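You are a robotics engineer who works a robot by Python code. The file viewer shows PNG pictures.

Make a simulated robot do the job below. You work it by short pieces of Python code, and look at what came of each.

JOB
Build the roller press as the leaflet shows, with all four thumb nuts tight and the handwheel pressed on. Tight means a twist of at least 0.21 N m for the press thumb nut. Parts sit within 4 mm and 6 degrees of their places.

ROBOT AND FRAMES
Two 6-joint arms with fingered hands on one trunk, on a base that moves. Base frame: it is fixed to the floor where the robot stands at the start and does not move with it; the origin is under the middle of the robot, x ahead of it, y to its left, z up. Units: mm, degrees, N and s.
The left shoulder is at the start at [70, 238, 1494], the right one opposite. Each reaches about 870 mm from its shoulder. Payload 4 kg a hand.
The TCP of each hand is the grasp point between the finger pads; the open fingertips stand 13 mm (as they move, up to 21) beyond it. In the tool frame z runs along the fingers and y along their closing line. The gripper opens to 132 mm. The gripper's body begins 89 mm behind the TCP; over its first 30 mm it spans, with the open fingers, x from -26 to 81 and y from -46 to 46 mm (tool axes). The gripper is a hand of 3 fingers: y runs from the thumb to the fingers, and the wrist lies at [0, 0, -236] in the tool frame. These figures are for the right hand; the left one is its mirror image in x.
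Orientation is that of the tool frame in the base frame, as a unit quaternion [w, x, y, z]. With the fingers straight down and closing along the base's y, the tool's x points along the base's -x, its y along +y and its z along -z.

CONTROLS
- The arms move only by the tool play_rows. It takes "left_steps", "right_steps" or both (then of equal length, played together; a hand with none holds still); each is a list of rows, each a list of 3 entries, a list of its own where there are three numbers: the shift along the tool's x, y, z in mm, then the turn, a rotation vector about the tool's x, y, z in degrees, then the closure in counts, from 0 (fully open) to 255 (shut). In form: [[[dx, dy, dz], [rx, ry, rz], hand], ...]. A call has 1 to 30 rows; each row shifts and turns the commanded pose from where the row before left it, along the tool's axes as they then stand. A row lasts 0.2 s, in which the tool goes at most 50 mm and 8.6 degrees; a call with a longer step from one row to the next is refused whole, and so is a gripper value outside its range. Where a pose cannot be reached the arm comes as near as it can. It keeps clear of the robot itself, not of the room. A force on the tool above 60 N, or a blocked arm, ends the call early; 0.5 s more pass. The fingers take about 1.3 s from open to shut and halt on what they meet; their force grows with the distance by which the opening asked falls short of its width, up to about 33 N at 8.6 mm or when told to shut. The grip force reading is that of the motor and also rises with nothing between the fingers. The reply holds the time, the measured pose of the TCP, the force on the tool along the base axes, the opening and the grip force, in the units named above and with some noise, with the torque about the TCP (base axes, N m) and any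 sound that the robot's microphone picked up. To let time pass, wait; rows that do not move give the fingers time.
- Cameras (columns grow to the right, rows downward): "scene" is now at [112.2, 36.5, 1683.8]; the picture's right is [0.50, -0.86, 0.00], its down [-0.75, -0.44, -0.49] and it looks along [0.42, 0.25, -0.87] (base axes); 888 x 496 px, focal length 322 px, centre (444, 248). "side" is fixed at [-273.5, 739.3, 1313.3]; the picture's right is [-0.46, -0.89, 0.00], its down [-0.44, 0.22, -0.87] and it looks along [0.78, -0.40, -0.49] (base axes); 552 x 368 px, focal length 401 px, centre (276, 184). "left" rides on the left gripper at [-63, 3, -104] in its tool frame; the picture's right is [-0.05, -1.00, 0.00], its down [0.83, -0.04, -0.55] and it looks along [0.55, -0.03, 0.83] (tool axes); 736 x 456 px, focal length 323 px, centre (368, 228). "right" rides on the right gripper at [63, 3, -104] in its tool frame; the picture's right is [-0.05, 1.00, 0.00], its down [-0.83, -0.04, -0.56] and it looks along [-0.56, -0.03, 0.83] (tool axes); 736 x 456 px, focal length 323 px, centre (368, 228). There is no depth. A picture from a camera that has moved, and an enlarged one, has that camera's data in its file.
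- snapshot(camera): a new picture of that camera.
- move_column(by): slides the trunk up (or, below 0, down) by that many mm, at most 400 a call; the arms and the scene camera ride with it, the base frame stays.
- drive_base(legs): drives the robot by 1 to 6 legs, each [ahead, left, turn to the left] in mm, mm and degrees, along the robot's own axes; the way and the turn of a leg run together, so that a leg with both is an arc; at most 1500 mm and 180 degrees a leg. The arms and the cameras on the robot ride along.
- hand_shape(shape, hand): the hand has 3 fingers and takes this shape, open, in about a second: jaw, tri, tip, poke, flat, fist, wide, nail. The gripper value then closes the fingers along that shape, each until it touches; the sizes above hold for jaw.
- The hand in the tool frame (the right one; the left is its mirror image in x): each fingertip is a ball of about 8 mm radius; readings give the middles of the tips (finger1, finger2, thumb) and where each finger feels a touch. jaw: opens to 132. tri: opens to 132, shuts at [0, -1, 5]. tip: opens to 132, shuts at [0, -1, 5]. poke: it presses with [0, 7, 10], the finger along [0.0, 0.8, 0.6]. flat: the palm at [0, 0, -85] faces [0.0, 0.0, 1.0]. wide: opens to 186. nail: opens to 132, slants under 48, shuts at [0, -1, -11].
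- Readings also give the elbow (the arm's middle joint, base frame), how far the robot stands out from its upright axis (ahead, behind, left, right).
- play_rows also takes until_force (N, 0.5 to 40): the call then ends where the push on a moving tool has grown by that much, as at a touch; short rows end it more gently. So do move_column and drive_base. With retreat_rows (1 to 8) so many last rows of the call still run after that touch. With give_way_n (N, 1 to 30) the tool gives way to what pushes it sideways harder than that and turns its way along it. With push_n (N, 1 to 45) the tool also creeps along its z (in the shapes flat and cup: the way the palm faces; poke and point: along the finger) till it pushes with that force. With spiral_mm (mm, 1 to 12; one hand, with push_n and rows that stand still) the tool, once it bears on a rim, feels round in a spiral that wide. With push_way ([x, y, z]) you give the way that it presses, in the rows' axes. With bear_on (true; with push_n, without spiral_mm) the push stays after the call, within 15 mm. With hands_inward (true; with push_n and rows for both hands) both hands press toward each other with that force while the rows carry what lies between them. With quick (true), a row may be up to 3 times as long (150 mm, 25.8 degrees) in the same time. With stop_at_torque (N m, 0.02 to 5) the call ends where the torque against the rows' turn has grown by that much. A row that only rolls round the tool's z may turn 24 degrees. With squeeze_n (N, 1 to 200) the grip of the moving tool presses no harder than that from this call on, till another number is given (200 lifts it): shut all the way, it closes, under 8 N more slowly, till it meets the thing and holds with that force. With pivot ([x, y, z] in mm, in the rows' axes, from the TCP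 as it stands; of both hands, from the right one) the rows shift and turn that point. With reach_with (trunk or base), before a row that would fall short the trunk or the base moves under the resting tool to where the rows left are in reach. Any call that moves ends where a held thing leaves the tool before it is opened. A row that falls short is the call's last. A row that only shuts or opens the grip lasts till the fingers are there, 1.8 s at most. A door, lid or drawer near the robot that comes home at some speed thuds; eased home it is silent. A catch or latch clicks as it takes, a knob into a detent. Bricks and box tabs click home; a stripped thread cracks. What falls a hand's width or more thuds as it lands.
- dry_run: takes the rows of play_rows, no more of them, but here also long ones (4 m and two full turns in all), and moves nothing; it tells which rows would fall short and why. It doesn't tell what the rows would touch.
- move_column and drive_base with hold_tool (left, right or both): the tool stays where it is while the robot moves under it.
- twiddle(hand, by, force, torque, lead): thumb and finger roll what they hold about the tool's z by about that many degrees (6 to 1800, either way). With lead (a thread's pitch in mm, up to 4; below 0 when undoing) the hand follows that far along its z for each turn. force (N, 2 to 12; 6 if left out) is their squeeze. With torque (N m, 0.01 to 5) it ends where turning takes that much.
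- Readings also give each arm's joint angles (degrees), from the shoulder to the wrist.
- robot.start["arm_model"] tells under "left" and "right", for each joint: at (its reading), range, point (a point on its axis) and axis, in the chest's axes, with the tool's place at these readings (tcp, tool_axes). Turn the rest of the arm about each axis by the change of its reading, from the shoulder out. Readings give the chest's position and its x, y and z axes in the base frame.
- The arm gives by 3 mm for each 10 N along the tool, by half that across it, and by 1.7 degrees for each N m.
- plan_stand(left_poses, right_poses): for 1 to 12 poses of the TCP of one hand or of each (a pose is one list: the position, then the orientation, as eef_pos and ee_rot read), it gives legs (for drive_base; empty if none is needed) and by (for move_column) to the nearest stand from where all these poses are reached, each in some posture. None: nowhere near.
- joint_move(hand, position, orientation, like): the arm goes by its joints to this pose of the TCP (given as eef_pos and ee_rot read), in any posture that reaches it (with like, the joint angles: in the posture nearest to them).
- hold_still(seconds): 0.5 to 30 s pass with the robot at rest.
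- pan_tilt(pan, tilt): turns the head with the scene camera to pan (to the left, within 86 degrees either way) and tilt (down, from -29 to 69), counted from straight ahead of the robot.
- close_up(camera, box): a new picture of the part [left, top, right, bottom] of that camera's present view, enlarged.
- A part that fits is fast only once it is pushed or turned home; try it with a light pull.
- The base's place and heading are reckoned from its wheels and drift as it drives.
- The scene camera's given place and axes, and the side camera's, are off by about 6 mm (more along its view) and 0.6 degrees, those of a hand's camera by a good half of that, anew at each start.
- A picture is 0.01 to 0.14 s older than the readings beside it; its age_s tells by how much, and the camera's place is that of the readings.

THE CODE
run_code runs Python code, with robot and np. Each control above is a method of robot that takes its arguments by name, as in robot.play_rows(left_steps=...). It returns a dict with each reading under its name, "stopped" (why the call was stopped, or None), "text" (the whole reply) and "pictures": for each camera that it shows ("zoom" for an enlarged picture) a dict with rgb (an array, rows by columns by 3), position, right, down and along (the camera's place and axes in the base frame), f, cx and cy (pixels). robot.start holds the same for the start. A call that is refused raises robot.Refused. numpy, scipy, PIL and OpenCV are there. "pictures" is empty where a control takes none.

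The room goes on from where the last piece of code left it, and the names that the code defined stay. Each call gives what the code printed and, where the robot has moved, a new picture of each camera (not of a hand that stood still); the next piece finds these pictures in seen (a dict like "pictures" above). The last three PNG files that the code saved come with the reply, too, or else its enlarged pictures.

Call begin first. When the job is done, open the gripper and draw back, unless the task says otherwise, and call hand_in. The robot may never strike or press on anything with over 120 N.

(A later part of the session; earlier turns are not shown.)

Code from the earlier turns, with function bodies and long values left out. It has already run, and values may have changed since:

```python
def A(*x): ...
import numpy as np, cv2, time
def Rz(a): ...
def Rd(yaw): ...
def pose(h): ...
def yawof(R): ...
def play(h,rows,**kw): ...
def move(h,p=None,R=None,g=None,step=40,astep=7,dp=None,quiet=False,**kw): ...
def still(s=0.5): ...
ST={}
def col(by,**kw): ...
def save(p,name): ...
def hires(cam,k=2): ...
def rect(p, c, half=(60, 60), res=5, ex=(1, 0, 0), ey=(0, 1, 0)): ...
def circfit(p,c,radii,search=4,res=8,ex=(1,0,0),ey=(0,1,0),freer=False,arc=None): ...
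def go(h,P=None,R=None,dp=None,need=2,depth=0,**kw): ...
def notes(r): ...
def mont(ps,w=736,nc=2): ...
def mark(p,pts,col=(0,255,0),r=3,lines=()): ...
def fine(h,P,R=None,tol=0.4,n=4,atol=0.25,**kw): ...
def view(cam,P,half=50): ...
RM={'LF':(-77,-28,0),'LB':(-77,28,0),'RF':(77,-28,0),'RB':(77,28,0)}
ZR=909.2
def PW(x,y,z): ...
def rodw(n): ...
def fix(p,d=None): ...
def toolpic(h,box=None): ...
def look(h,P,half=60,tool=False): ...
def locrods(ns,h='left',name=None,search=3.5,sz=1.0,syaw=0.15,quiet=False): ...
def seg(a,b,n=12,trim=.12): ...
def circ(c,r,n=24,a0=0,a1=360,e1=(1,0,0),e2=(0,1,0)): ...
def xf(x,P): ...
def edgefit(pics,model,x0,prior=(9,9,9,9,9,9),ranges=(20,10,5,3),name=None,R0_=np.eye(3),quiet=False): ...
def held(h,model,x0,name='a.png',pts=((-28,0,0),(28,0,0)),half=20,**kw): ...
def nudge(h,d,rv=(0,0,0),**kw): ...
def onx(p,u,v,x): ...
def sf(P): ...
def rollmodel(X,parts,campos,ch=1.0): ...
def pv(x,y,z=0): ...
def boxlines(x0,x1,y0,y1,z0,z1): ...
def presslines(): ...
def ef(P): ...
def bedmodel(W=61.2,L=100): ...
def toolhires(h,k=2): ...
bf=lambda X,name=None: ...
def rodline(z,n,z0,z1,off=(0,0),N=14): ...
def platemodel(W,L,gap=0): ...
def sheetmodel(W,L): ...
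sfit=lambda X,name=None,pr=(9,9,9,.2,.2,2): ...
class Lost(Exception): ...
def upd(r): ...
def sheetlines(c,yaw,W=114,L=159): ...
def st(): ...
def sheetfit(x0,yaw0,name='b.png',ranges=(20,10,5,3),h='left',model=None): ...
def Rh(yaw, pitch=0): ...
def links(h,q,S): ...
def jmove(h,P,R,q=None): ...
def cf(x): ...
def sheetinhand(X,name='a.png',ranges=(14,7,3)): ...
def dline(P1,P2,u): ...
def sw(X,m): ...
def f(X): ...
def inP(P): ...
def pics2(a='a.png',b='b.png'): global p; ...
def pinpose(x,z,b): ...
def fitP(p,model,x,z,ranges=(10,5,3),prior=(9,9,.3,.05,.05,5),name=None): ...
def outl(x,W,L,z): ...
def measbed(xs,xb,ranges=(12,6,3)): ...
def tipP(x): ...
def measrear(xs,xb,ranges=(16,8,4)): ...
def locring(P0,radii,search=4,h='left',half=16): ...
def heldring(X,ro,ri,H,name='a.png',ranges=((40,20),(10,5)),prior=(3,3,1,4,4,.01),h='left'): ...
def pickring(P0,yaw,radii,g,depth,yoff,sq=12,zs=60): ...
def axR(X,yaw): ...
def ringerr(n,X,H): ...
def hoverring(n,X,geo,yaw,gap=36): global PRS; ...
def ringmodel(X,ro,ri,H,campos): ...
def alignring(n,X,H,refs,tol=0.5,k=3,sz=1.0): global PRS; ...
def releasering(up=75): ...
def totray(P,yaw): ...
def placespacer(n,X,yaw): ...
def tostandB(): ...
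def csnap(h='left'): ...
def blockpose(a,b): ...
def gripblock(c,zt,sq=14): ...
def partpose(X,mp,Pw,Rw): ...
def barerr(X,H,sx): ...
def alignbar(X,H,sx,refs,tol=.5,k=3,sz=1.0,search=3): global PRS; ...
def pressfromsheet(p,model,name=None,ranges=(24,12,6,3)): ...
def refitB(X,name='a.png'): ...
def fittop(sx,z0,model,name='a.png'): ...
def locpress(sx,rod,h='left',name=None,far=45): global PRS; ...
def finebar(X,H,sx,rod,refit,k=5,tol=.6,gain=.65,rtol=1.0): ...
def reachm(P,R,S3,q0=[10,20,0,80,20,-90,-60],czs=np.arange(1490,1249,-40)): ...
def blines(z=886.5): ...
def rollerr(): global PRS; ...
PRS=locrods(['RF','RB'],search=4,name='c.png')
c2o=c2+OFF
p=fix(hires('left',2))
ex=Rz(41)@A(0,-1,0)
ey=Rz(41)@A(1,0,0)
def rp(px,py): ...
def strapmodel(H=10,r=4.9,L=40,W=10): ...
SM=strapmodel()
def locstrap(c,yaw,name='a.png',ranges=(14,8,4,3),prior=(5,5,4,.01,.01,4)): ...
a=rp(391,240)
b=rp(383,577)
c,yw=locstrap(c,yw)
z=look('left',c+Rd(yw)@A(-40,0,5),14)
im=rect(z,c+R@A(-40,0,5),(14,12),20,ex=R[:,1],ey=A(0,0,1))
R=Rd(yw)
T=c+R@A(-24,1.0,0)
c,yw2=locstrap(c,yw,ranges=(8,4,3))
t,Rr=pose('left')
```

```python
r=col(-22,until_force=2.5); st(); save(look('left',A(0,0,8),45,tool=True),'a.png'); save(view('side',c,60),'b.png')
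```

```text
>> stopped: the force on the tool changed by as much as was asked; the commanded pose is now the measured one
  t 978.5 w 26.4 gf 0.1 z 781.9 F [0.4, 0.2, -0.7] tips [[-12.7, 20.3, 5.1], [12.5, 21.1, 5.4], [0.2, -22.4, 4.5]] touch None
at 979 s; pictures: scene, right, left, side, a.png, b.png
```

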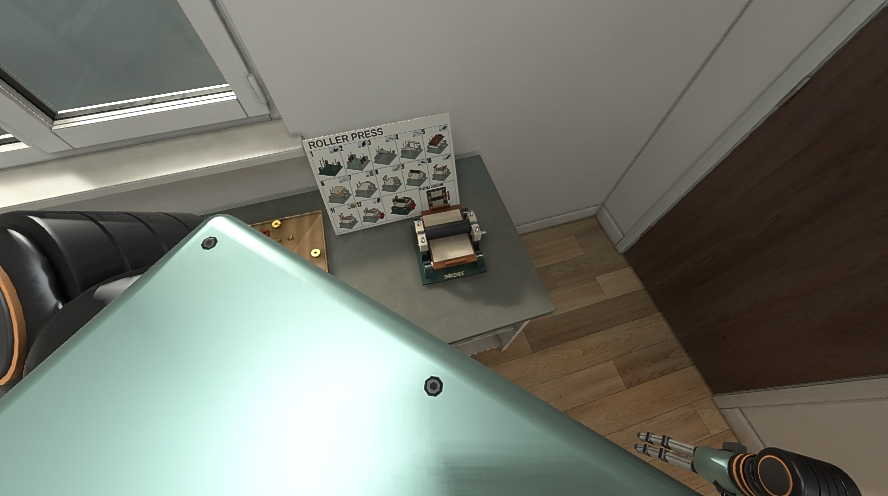

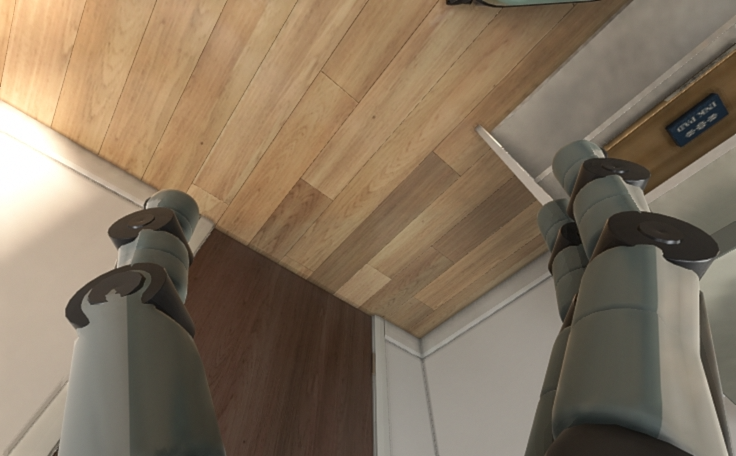

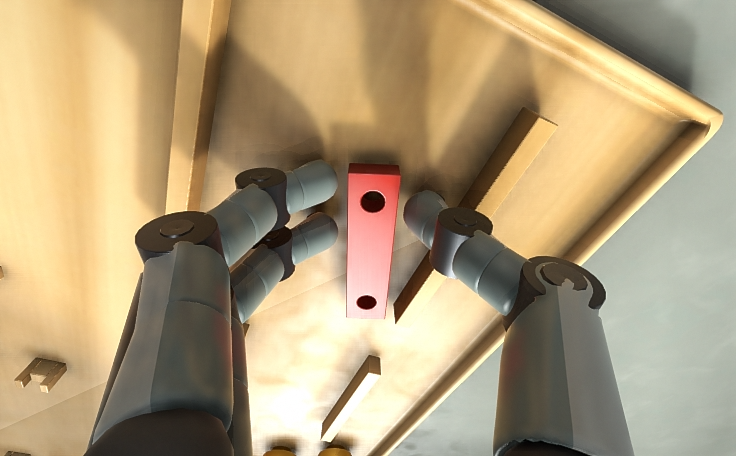

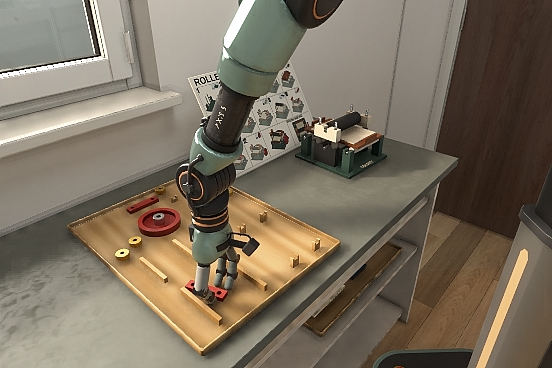

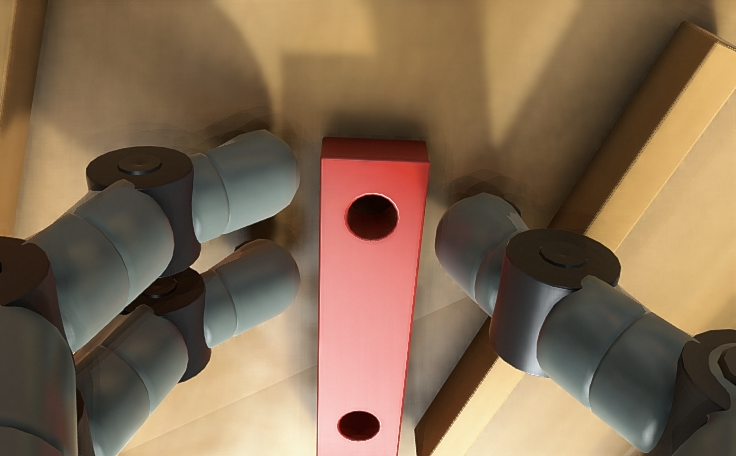

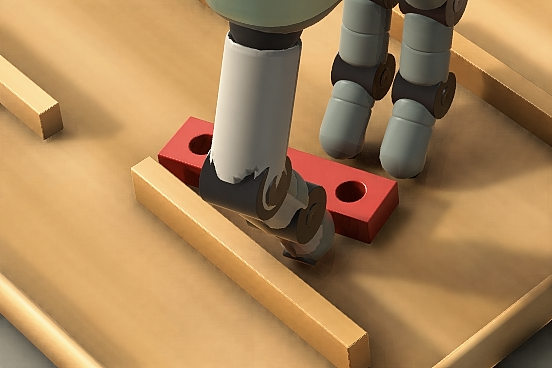

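```python
col(-1.8); st()
r=play('left',[[[0,0,0],[0,0,0],255]]*2,squeeze_n=9); notes(r); still(.5); st()
def refitS(X,name='a.png',ranges=(10,5,3),prior=(3,3,3,3,3,3)): return held('left',SM,X,name=name,ranges=ranges,prior=prior,half=24)
t,Rr=pose('left'); XS=np.r_[Rr.T@(c-t),0,0,0]; print(XS); XS=refitS(XS)
col(3); st(); XS=refitS(XS)
```

```text
t 979.1 w 26.9 gf 0.0 z 779.9 F [-0.2, 2.0, 3.5] tips [[-12.7, 20.3, 5.1], [12.5, 21.1, 5.4], [0.2, -22.4, 4.5]] touch [[-12.3, 20.2, 14.3], [11.1, 20.4, 13.6], [0.7, -24.8, 13.6]]
  t 980.5 w 17.6 gf 9.4 z 779.2 F [-1.4, 1.1, 3.9] tips [[-11.1, 15.8, 5.5], [11.9, 16.6, 5.3], [-0.7, -17.0, 4.6]] touch [[-11.5, 10.6, 7.4], [11.2, 11.6, 6.4], [0.4, -11.7, 4.9]]
[23.79 -1.49  2.63  0.    0.    0.  ]
fit [25.28 -0.53  5.31  0.62  1.1  -0.33] med res 0.51 114
  t 981.2 w 17.0 gf 8.5 z 781.3 F [-0.4, -0.2, -0.9] tips [[-11.1, 15.8, 5.5], [11.9, 16.6, 5.3], [-0.7, -17.0, 4.6]] touch [[-12.1, 10.2, 4.2], [11.2, 9.9, 4.7], [-0.2, -9.5, 4.0]]
fit [26.81 -0.24  8.12  0.26  1.77 -0.09] med res 0.69 113
at 981 s; pictures: scene, left, side, a.png
```

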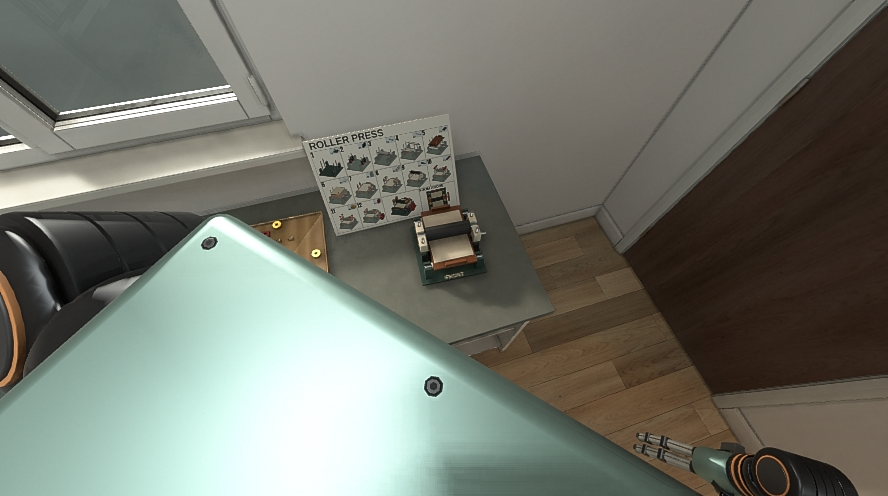

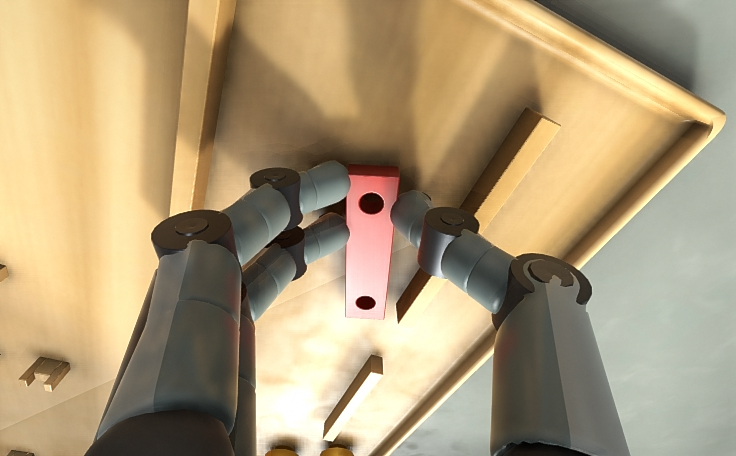

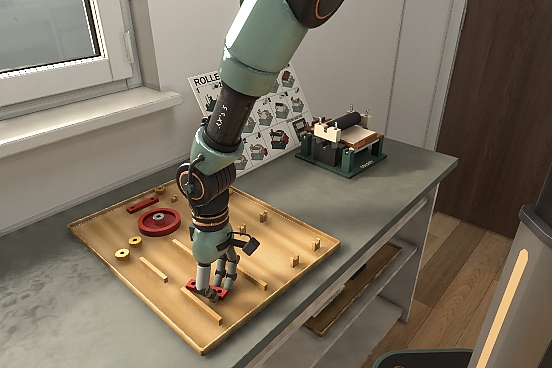

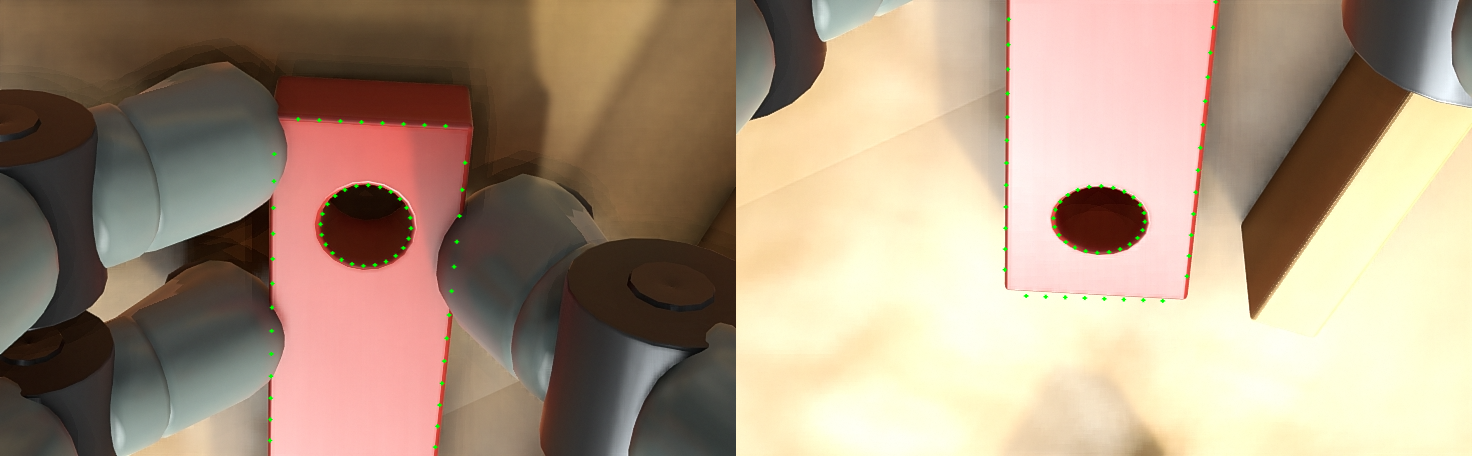

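```python
BOX=[300,140,440,227]
ims=[toolpic('left',BOX)['rgb']]
t,Rr=pose('left'); move('left',t+Rr@A(-3,24,0),step=8); st(); ims.append(toolpic('left',BOX)['rgb'])
col(4); st(); ims.append(toolpic('left',BOX)['rgb'])
still(3); st(); ims.append(toolpic('left',BOX)['rgb'])
save(mont(ims),'a.png'); save(view('side',pose('left')[0],45),'b.png')
```

```text
left t 982.3 p [268.6 568.7 780.8] yaw -140.6 z [-0.  0. -1.] F [-1.1, 0.1, -0.5] T [0.0, -0.01, 0.0] w 17.0 gf 8.6 stop None
  t 982.3 w 17.0 gf 8.6 z 780.8 F [-1.1, 0.1, -0.5] tips [[-11.1, 15.8, 5.5], [11.9, 16.6, 5.3], [-0.7, -17.0, 4.6]] touch [[-13.0, 9.8, 5.1], [11.6, 10.0, 4.2], [-0.8, -9.8, 3.9]]
  t 983.0 w 17.0 gf 9.0 z 785.1 F [0.4, 0.0, -0.7] tips [[-11.1, 15.8, 5.5], [11.9, 16.6, 5.3], [-0.7, -17.0, 4.6]] touch [[-11.5, 10.2, 4.3], [10.6, 10.2, 4.8], [-0.2, -9.7, 4.0]]
  t 986.0 w 17.0 gf 9.5 z 785.2 F [1.2, 0.6, -0.7] tips [[-11.1, 15.8, 5.5], [11.9, 16.6, 5.3], [-0.7, -17.0, 4.6]] touch [[-11.8, 9.5, 6.0], [10.8, 9.3, 5.2], [-0.4, -9.6, 3.2]]
at 986 s; pictures: scene, right, left, side, a.png, b.png
```

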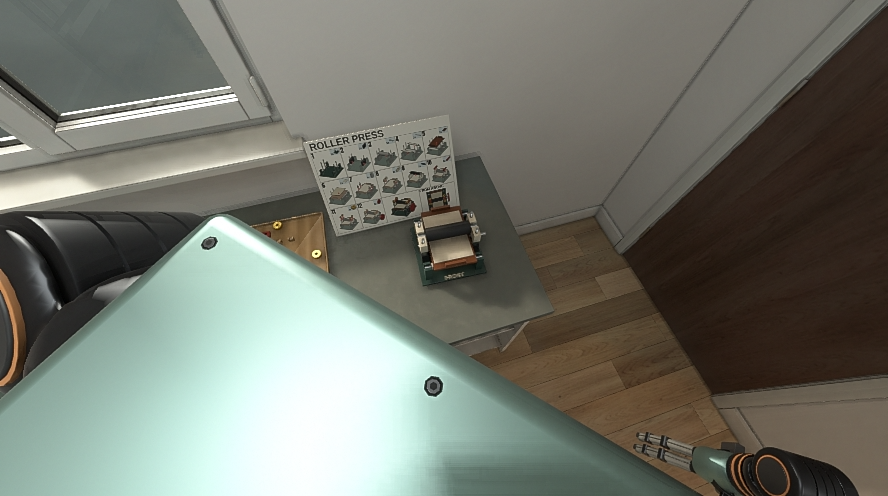

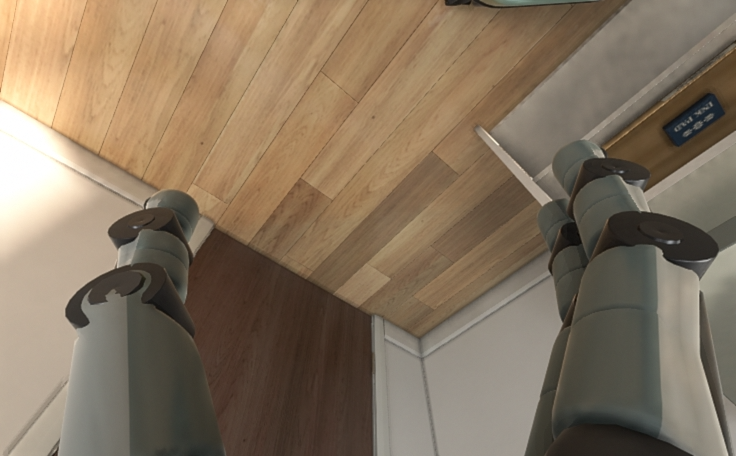

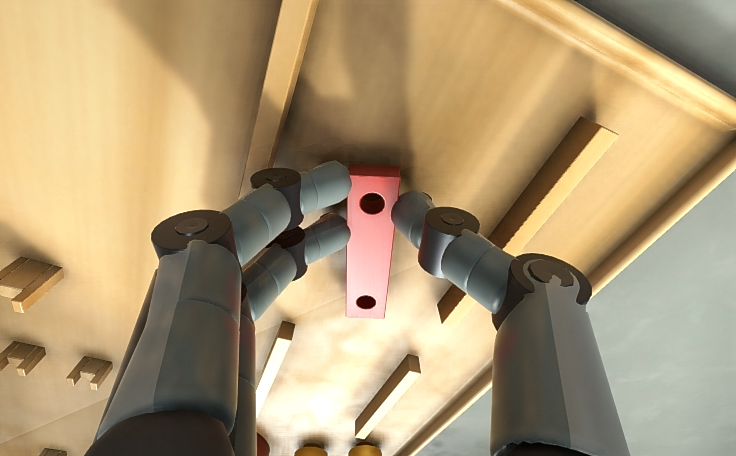

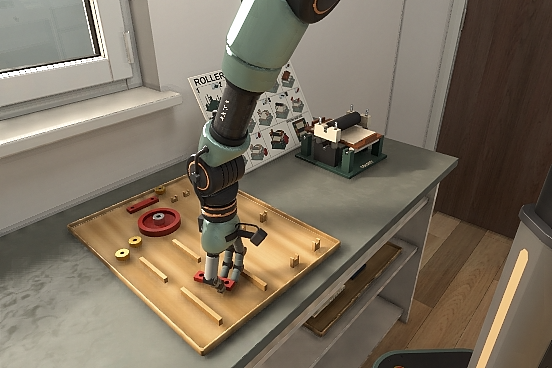

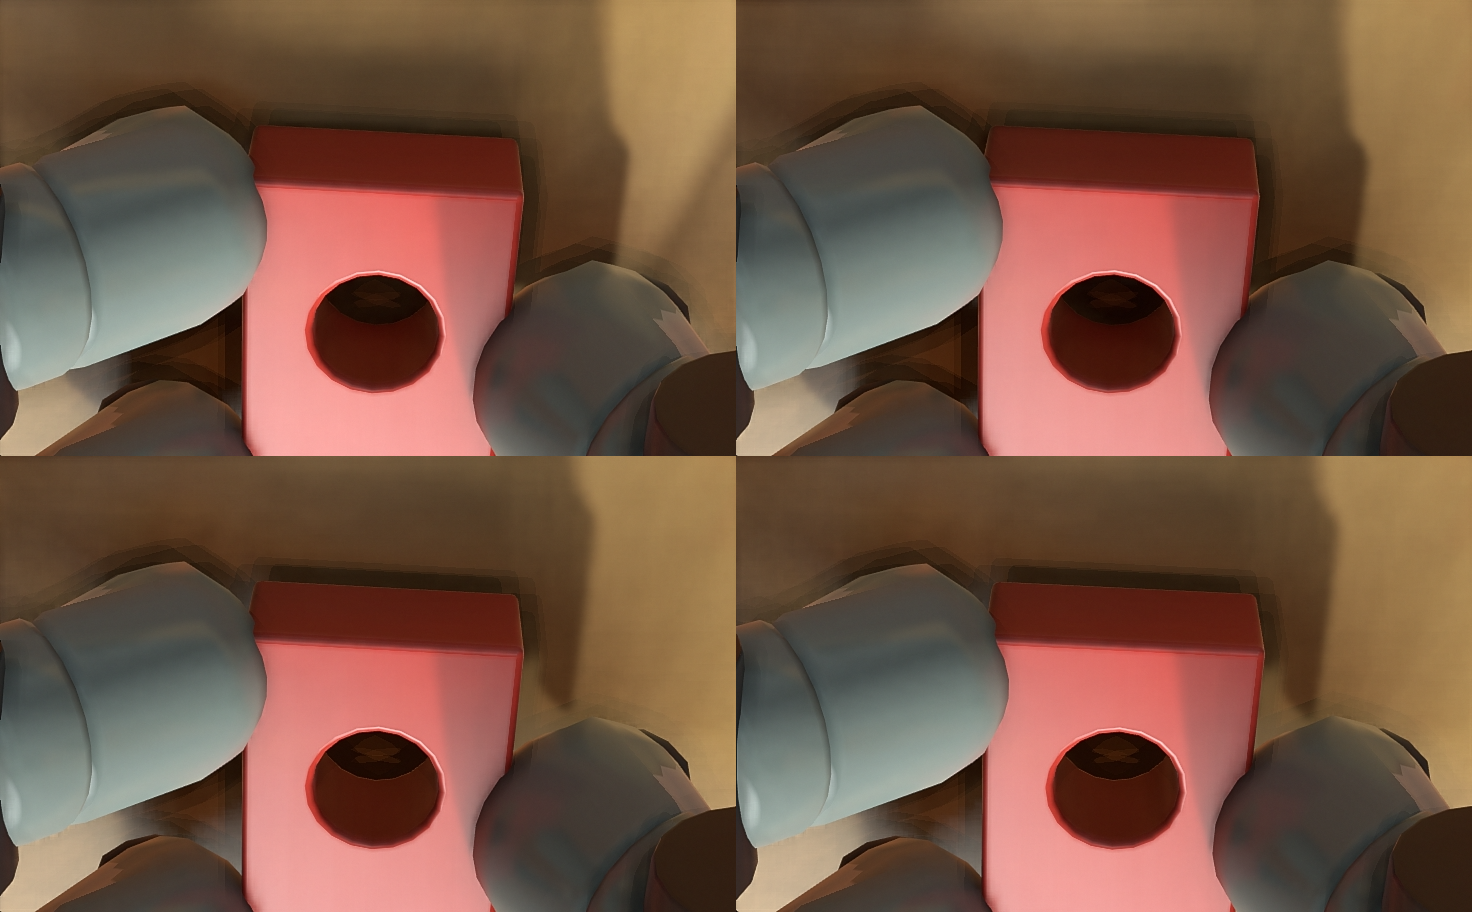

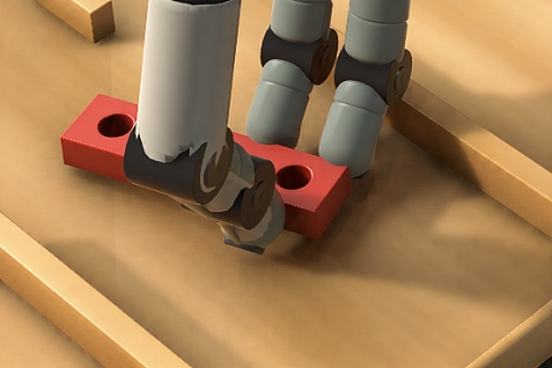

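```python
def strapmodel(s0,H=10,r=4.85,L=40,W=9.95):
    # s0: place of the grip along the strap
    m=[circ((-28,0,0.5),r),circ((28,0,0.5),r),seg((-L,-W,H-.3),(-L,W,H-.3),12),seg((-L+.3,-W,.2),(-L+.3,W,.2),6),seg((L-.3,-W,.2),(L-.3,W,.2),12)]
    for s,hid in((-1,[(s0-12,s0+22)]),(1,[(s0-24,s0+26)])):
        q=seg((-L,s*W,0.5),(L,s*W,0.5),36,.04)
        for a_,b_ in hid: q=q[(q[:,0]<a_)|(q[:,0]>b_)]
        m.append(q)
    return m
SMh=strapmodel(-24)
def refitS(X,name='a.png',ranges=(10,5,3),prior=(3,3,3,3,3,3),**kw): return held('left',SMh,X,name=name,ranges=ranges,prior=prior,half=17,**kw)
XS=A(23.8,-.7,2.9,0,0,0)
for i in range(3): XS=refitS(XS)
```

```text
fit [23.45 -0.45  3.19  0.29 -1.6  -0.08] med res 0.61 110
fit [23.47 -0.45  3.21  0.38 -1.58 -0.08] med res 0.57 111
fit [23.44 -0.45  3.16  0.4  -1.62 -0.08] med res 0.51 111
at 986 s; pictures: a.png
```

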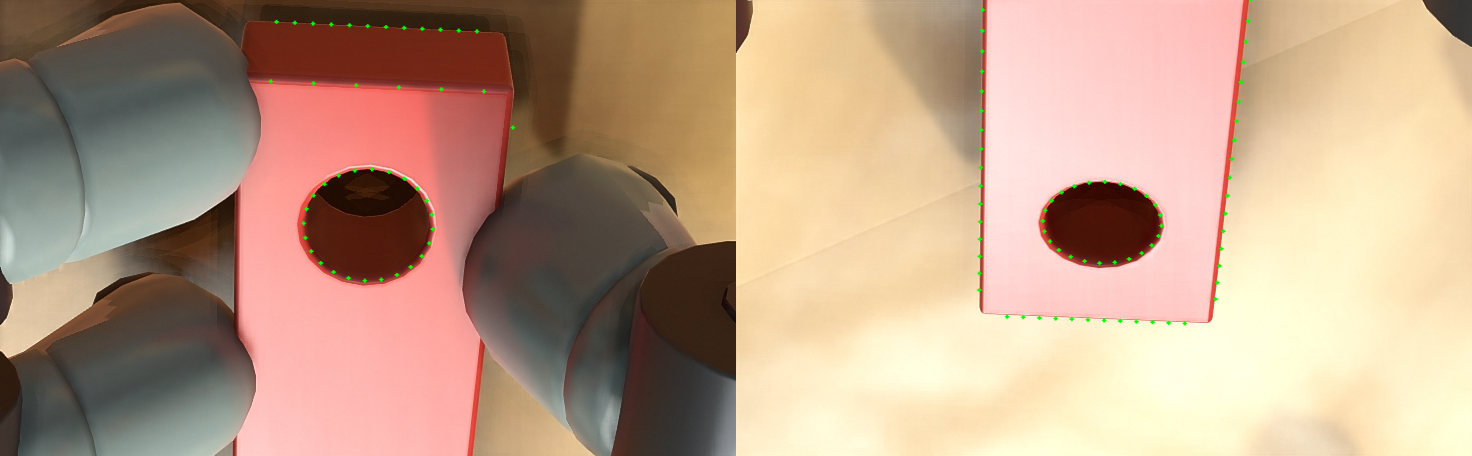

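```python
col(18); go('left',[290,555,830],quiet=True); go('left',[400,430,842],Rd(212),quiet=True); go('left',[480,310,880],Rd(205),quiet=True)
go('left',PW(-190,-50,950),Rd(198),quiet=True); XS=refitS(XS); st()
T,Rt=partpose(XS,(0,0,10),PW(77,0,ZR+28),Rd(PRS[3]+180))
go('left',T+A(0,0,3),Rt,quiet=True); go('left',T,Rt,step=10); XS=refitS(XS); st()
save(mark(fix(hires('left',2)),[rodw(n) for n in RM],r=6),'b.png')
```

```text
fit [23.68 -0.35  3.99  1.6  -1.91  0.09] med res 0.56 110
  t 992.4 w 17.0 gf 8.8 z 949.1 F [0.1, -0.7, -0.9] tips [[-11.1, 15.8, 5.5], [12.2, 14.8, 4.6], [-0.7, -17.0, 4.6]] touch [[-11.9, 9.8, 5.5], [11.0, 9.8, 5.2], [0.1, -9.9, 3.8]]
left t 995.6 p [637.3 -40.  950.2] yaw -162.1 z [ 0.04 -0.02 -1.  ] F [0.3, -0.3, -0.7] T [-0.02, 0.0, 0.02] w 16.8 gf 9.2 stop None
fit [23.74 -0.96  4.16 -2.19 -1.8  -0.3 ] med res 0.47 111
  t 995.6 w 16.8 gf 9.2 z 950.2 F [0.3, -0.3, -0.7] tips [[-11.3, 15.6, 5.2], [12.2, 14.8, 4.6], [-0.7, -17.0, 4.6]] touch [[-11.8, 8.6, 4.9], [11.2, 8.6, 5.3], [0.4, -11.2, 5.2]]
at 996 s; pictures: scene, right, left, side, a.png, b.png
```

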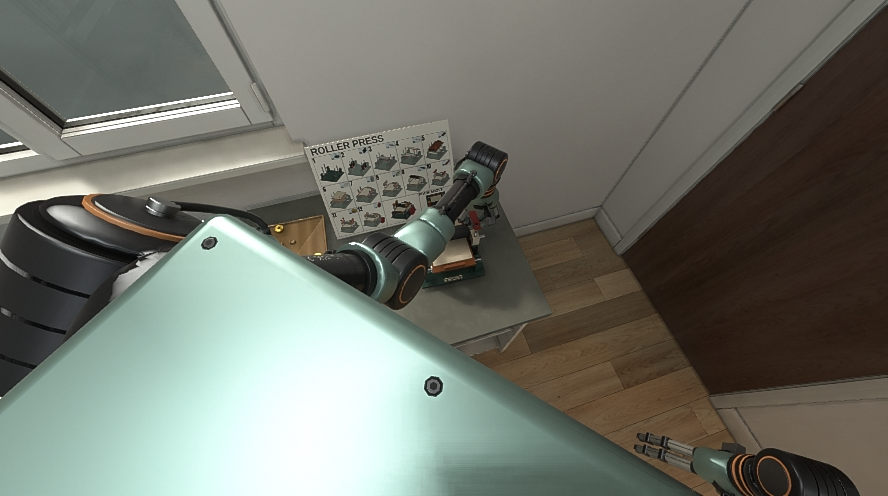

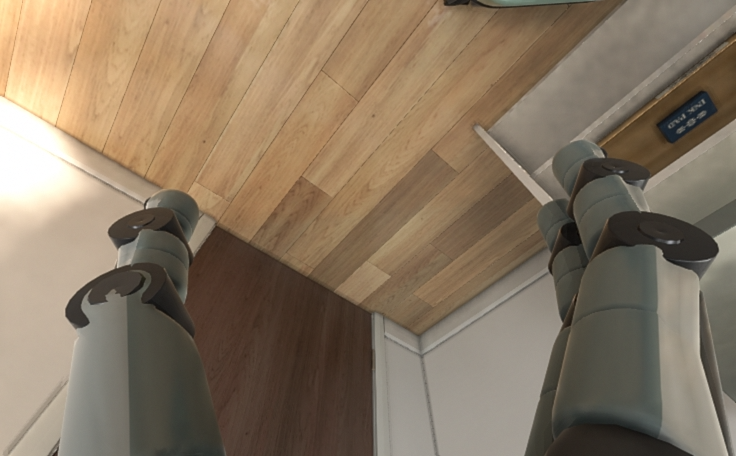

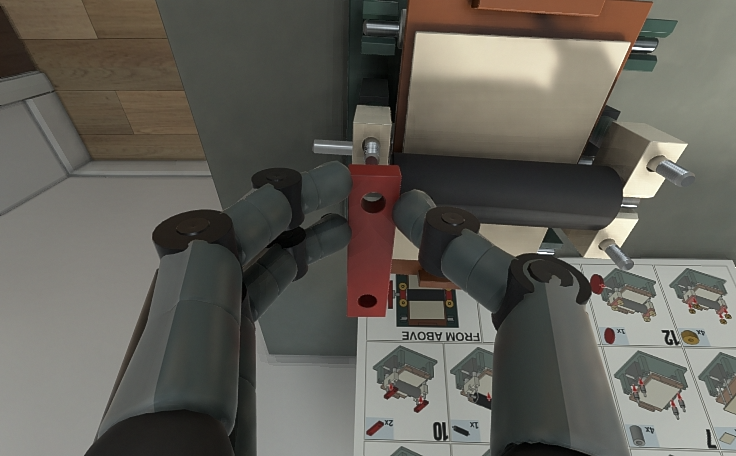

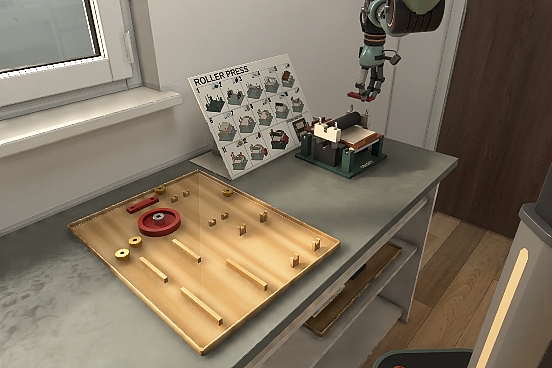

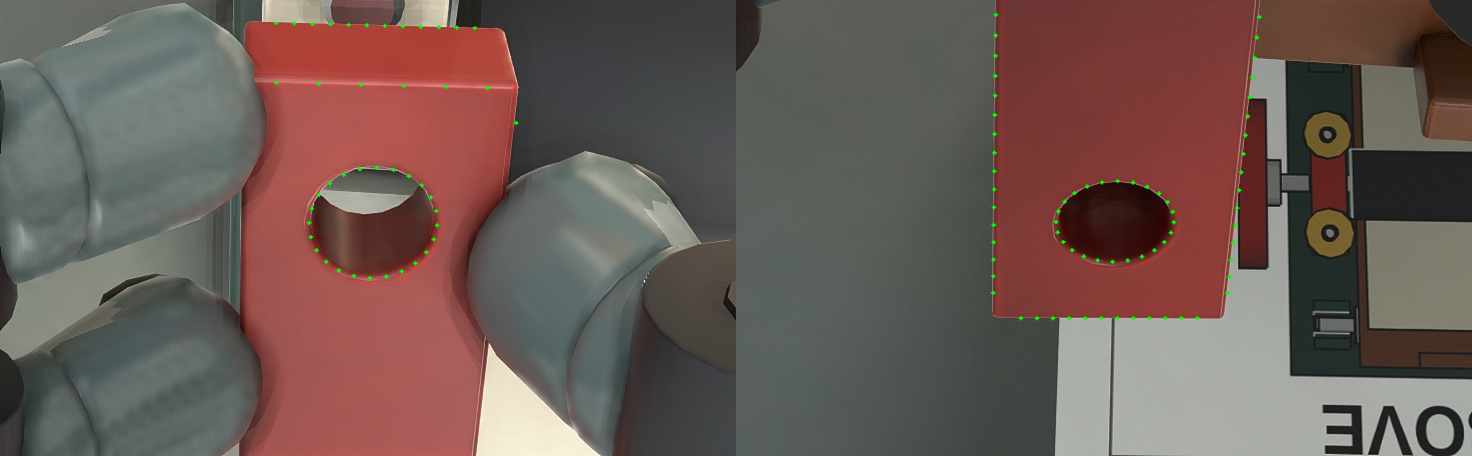

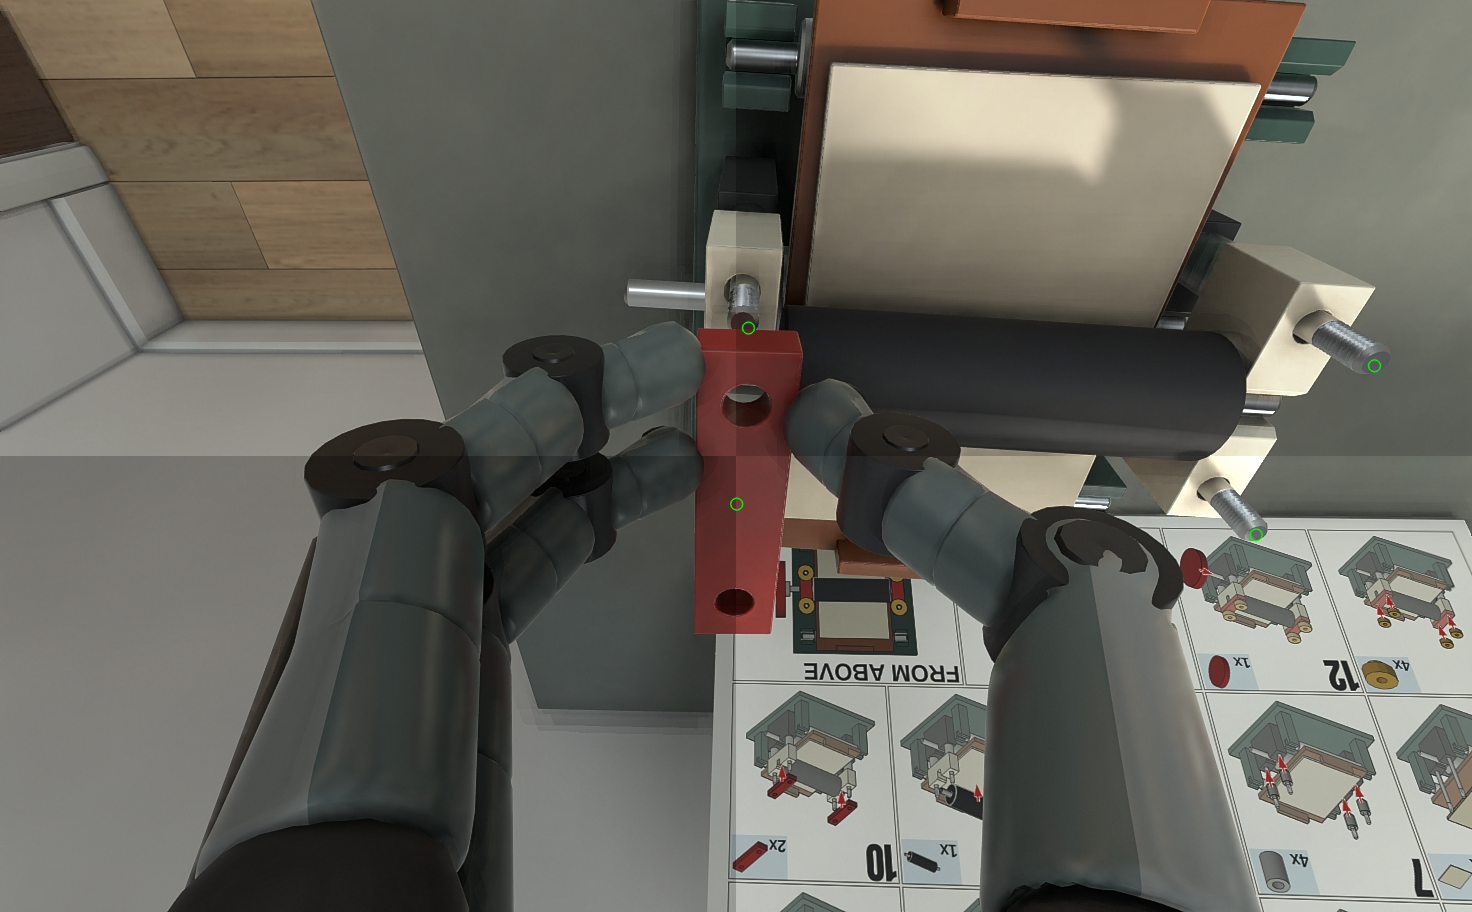

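```python
print(ST['chest position'],ST['left_joint angles'])
col(9)
PRS=locrods(['RF','LF','LB'],search=3.5,name='c.png')
XS=refitS(XS); e,rv=barerr(XS,10,77); st()
```

```text
[37.5, 32.7, 1492.6] [28.6, -4.8, 0.0, 59.5, -4.5, -85.5, -43.9]
  >> right hand out of reach, approached as far as the arm can: row 1
press [636.32  39.11 909.21  17.65] shift [-0.83 -2.11  1.17 -0.08] res [-0.   0.  -0.2  0.2  0.3 -0.3  1.2 -0.6]
fit [23.68 -0.96  4.07 -2.24 -1.88 -0.32] med res 0.45 111
  err [  0.15  -2.02 -27.72] rot [ 3.74  1.25 -0.43]
  t 996.1 w 16.8 gf 9.3 z 950.2 F [-0.7, -0.1, -0.4] tips [[-11.3, 15.6, 5.2], [12.2, 14.8, 4.6], [-0.7, -17.0, 4.6]] touch [[-11.4, 8.6, 4.9], [10.9, 9.2, 5.7], [0.4, -10.3, 5.1]]
at 996 s; pictures: scene, side, c.png, a.png
```

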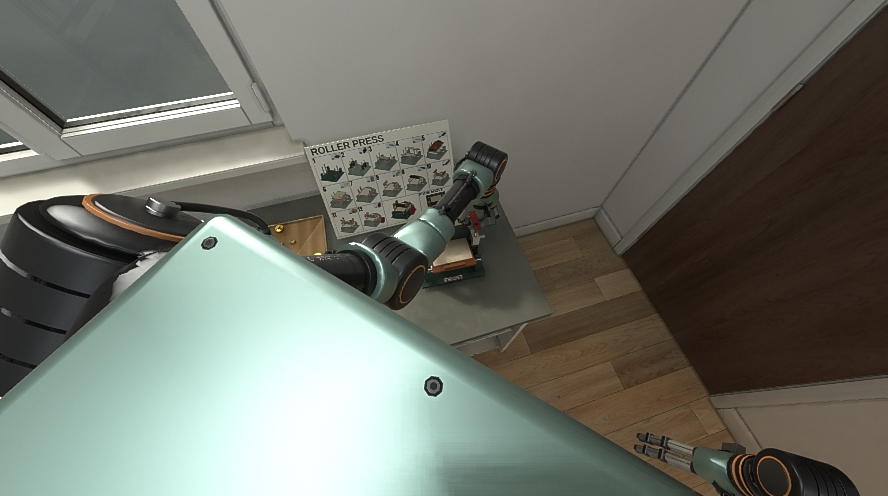

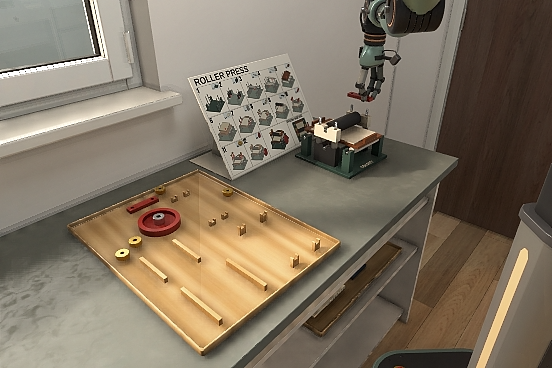

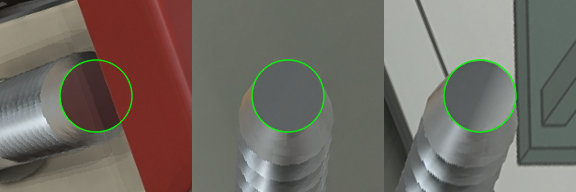

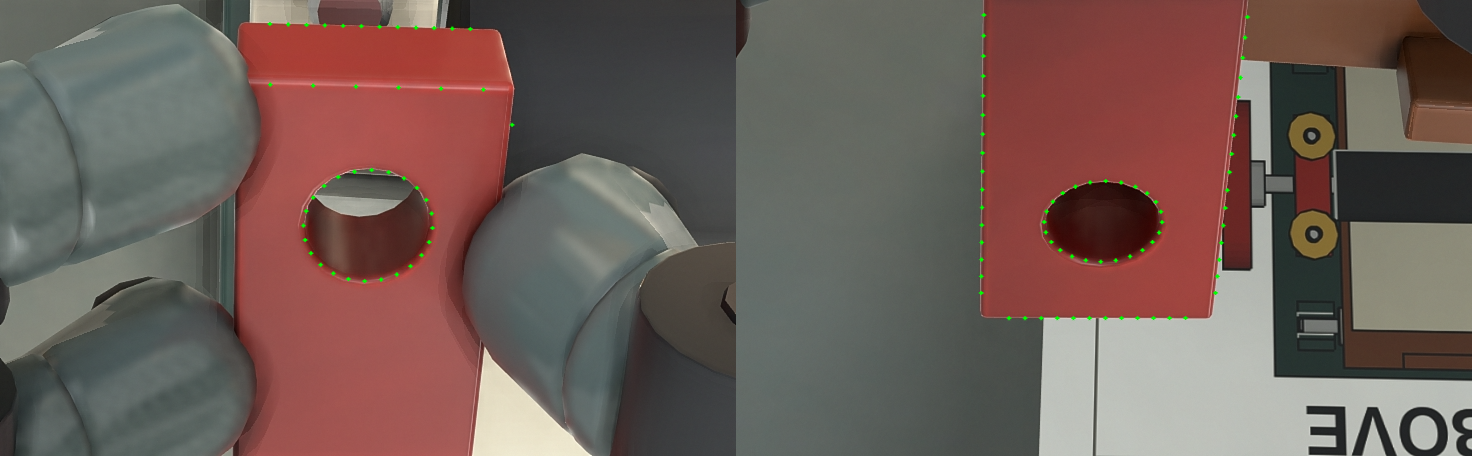

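```python
def nudgebar(X,H,e,rv,gain=.7,rtol=1.2):
    if np.abs(rv).max()<rtol: rv=rv*0
    t,R=pose('left'); d=e*(gain if np.hypot(e[0],e[1])<2.5 else .9); d[2]=0; d=d-np.cross(np.radians(rv),R@xf(X,A(0,0,H)))
    nudge('left',d,rv)
nudgebar(XS,10,e,rv*.85,gain=.85)
PRS=locrods(['RF','LF','LB'],search=3,name='c.png'); XS=refitS(XS); e,rv=barerr(XS,10,77); P_hi=PRS.copy()
r=col(e[2]+4.5,until_force=3); st()
PRS=locrods(['LF','LB'],search=3,sz=.2,syaw=.1,name='c.png'); XS=refitS(XS); e,rv=barerr(XS,10,77)
z=look('left',rodw('RF'),20); save(mark(z,[rodw('RF')],lines=[circ(rodw('RF'),3)[:,:3]]+boxlines(67,87,-40,40,855,886.5)),'b.png')
```

```text
press [636.02  39.78 909.46  17.7 ] shift [-0.3   0.67  0.25  0.05] res [-0.1 -0.1  0.1  0.4 -0.  -0.5  0.3  0.3]
fit [23.67 -0.97  4.1  -2.08 -1.86 -0.3 ] med res 0.52 111
  err [  0.24   0.01 -27.15] rot [ 0.38  0.14 -0.08]
  t 998.8 w 16.8 gf 8.6 z 927.9 F [-0.6, -0.3, -1.4] tips [[-11.3, 15.6, 5.2], [12.2, 14.8, 4.6], [-0.7, -17.0, 4.6]] touch [[-11.6, 8.8, 4.8], [11.2, 9.4, 5.2], [0.1, -10.8, 5.2]]
press [636.47  39.06 909.43  17.71] shift [ 0.44 -0.72 -0.03  0.01] res [ 0.1 -0.1 -0.1  0.1 -0.2  0.1]
fit [23.73 -0.95  4.18 -2.22 -1.85 -0.33] med res 0.50 111
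  err [ 0.03 -0.57 -5.11] rot [ 0.5  0.2 -0.1]
at 999 s; pictures: scene, right, left, side, c.png, a.png, b.png
```

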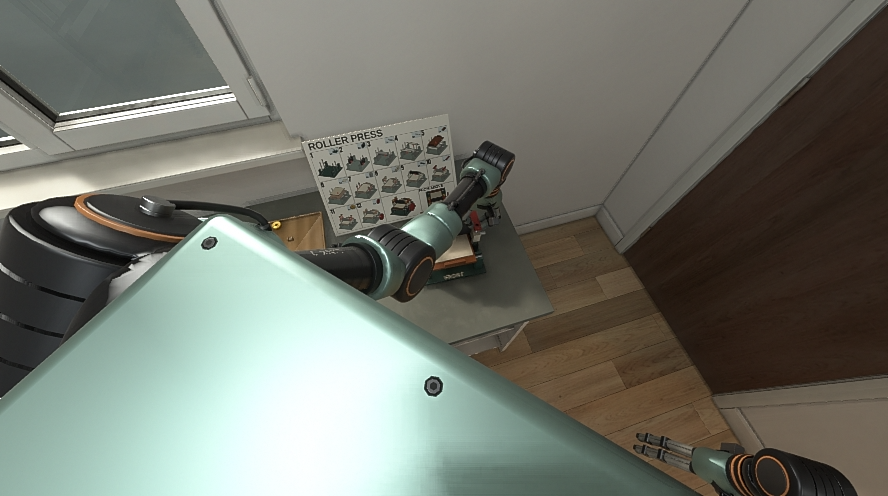

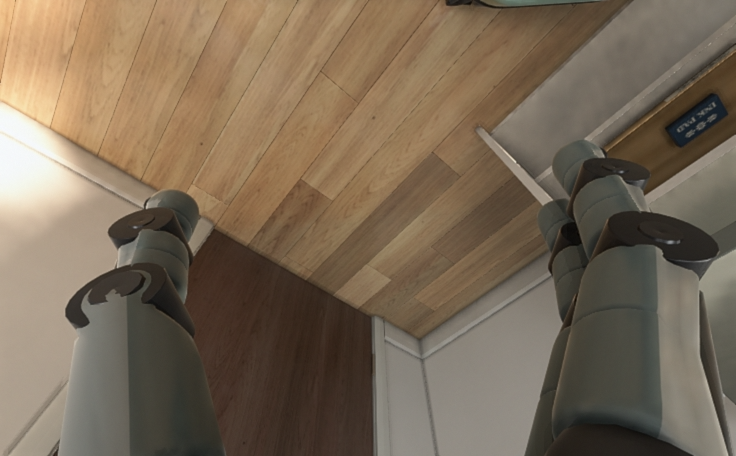

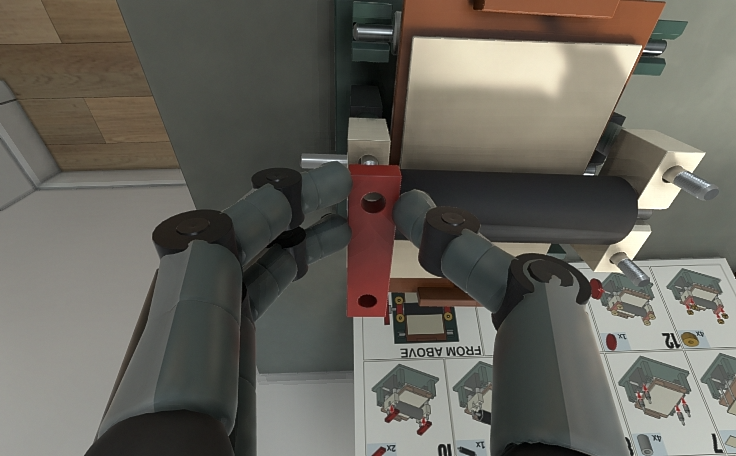

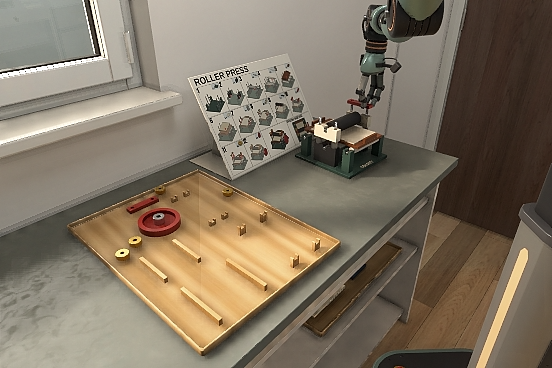

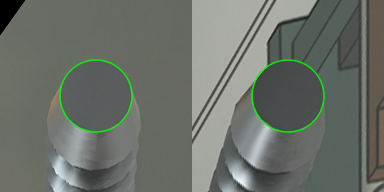

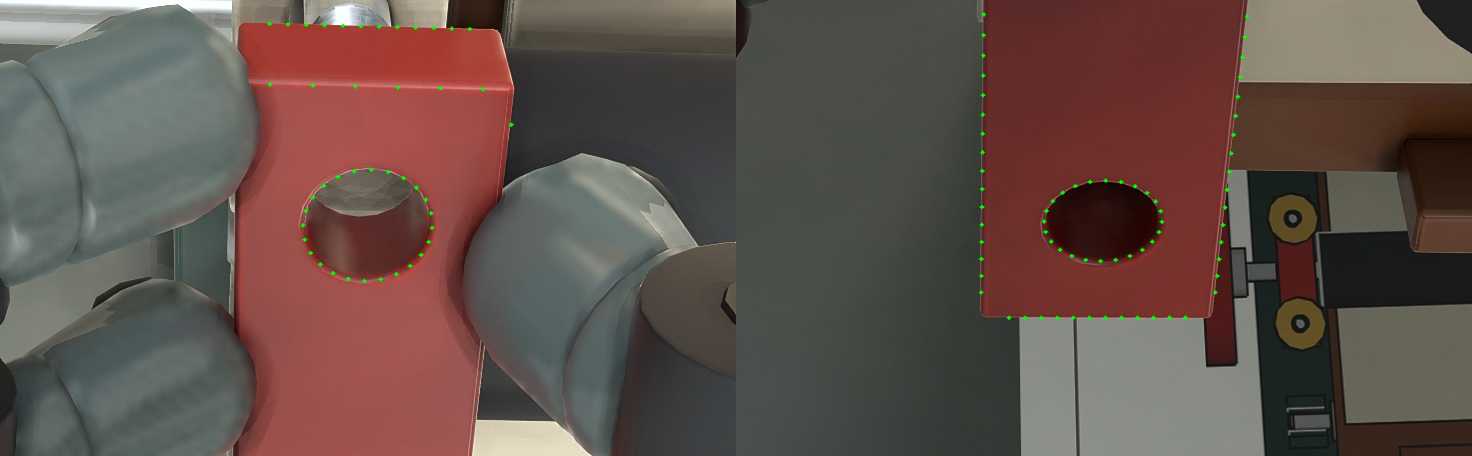

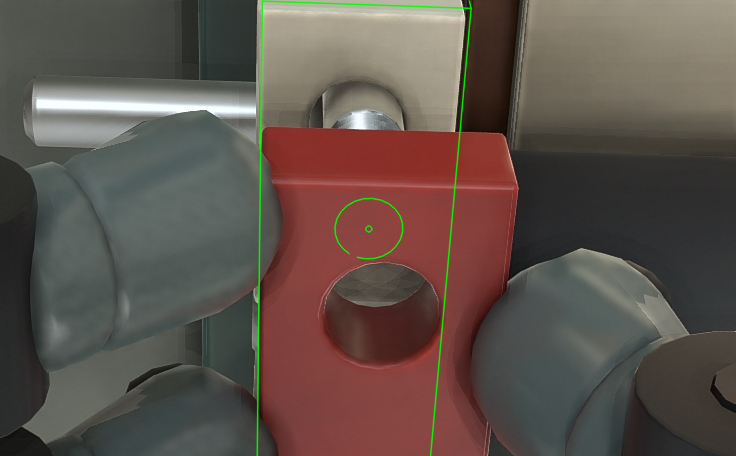

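```python
r=col(-15,until_force=2); st(); XS=refitS(XS); e,rv=barerr(XS,10,77)
if not r['stopped']:
    r=col(-13,until_force=2); st(); XS=refitS(XS); e,rv=barerr(XS,10,77)
save(view('side',PW(77,0,895),50),'b.png')
```

```text
t 1000.4 w 16.8 gf 9.3 z 910.9 F [0.1, -1.2, -0.2] tips [[-11.3, 15.6, 5.2], [12.2, 14.8, 4.6], [-0.7, -17.0, 4.6]] touch [[-11.7, 8.9, 5.0], [11.5, 8.3, 5.2], [-0.1, -10.9, 5.3]]
fit [23.76 -0.89  4.29 -1.96 -1.85 -0.39] med res 0.44 111
  err [-1.01 -1.08 12.01] rot [ 0.26  0.12 -0.16]
  >> stopped: the force on the tool changed by as much as was asked; the commanded pose is now the measured one
  t 1002.0 w 16.2 gf 9.0 z 900.7 F [-1.5, 0.2, -0.4] tips [[-11.3, 15.6, 5.2], [12.2, 14.8, 4.6], [-0.7, -17.0, 4.6]] touch [[-12.7, 8.9, 5.3], [10.8, 9.8, 5.4], [-0.7, -11.9, 4.7]]
fit [23.69 -0.95  4.36 -1.41 -2.09 -0.43] med res 0.35 108
  err [-0.53 -1.2  22.33] rot [-0.18 -0.39 -0.21]
at 1002 s; pictures: scene, right, left, side, a.png, b.png
```

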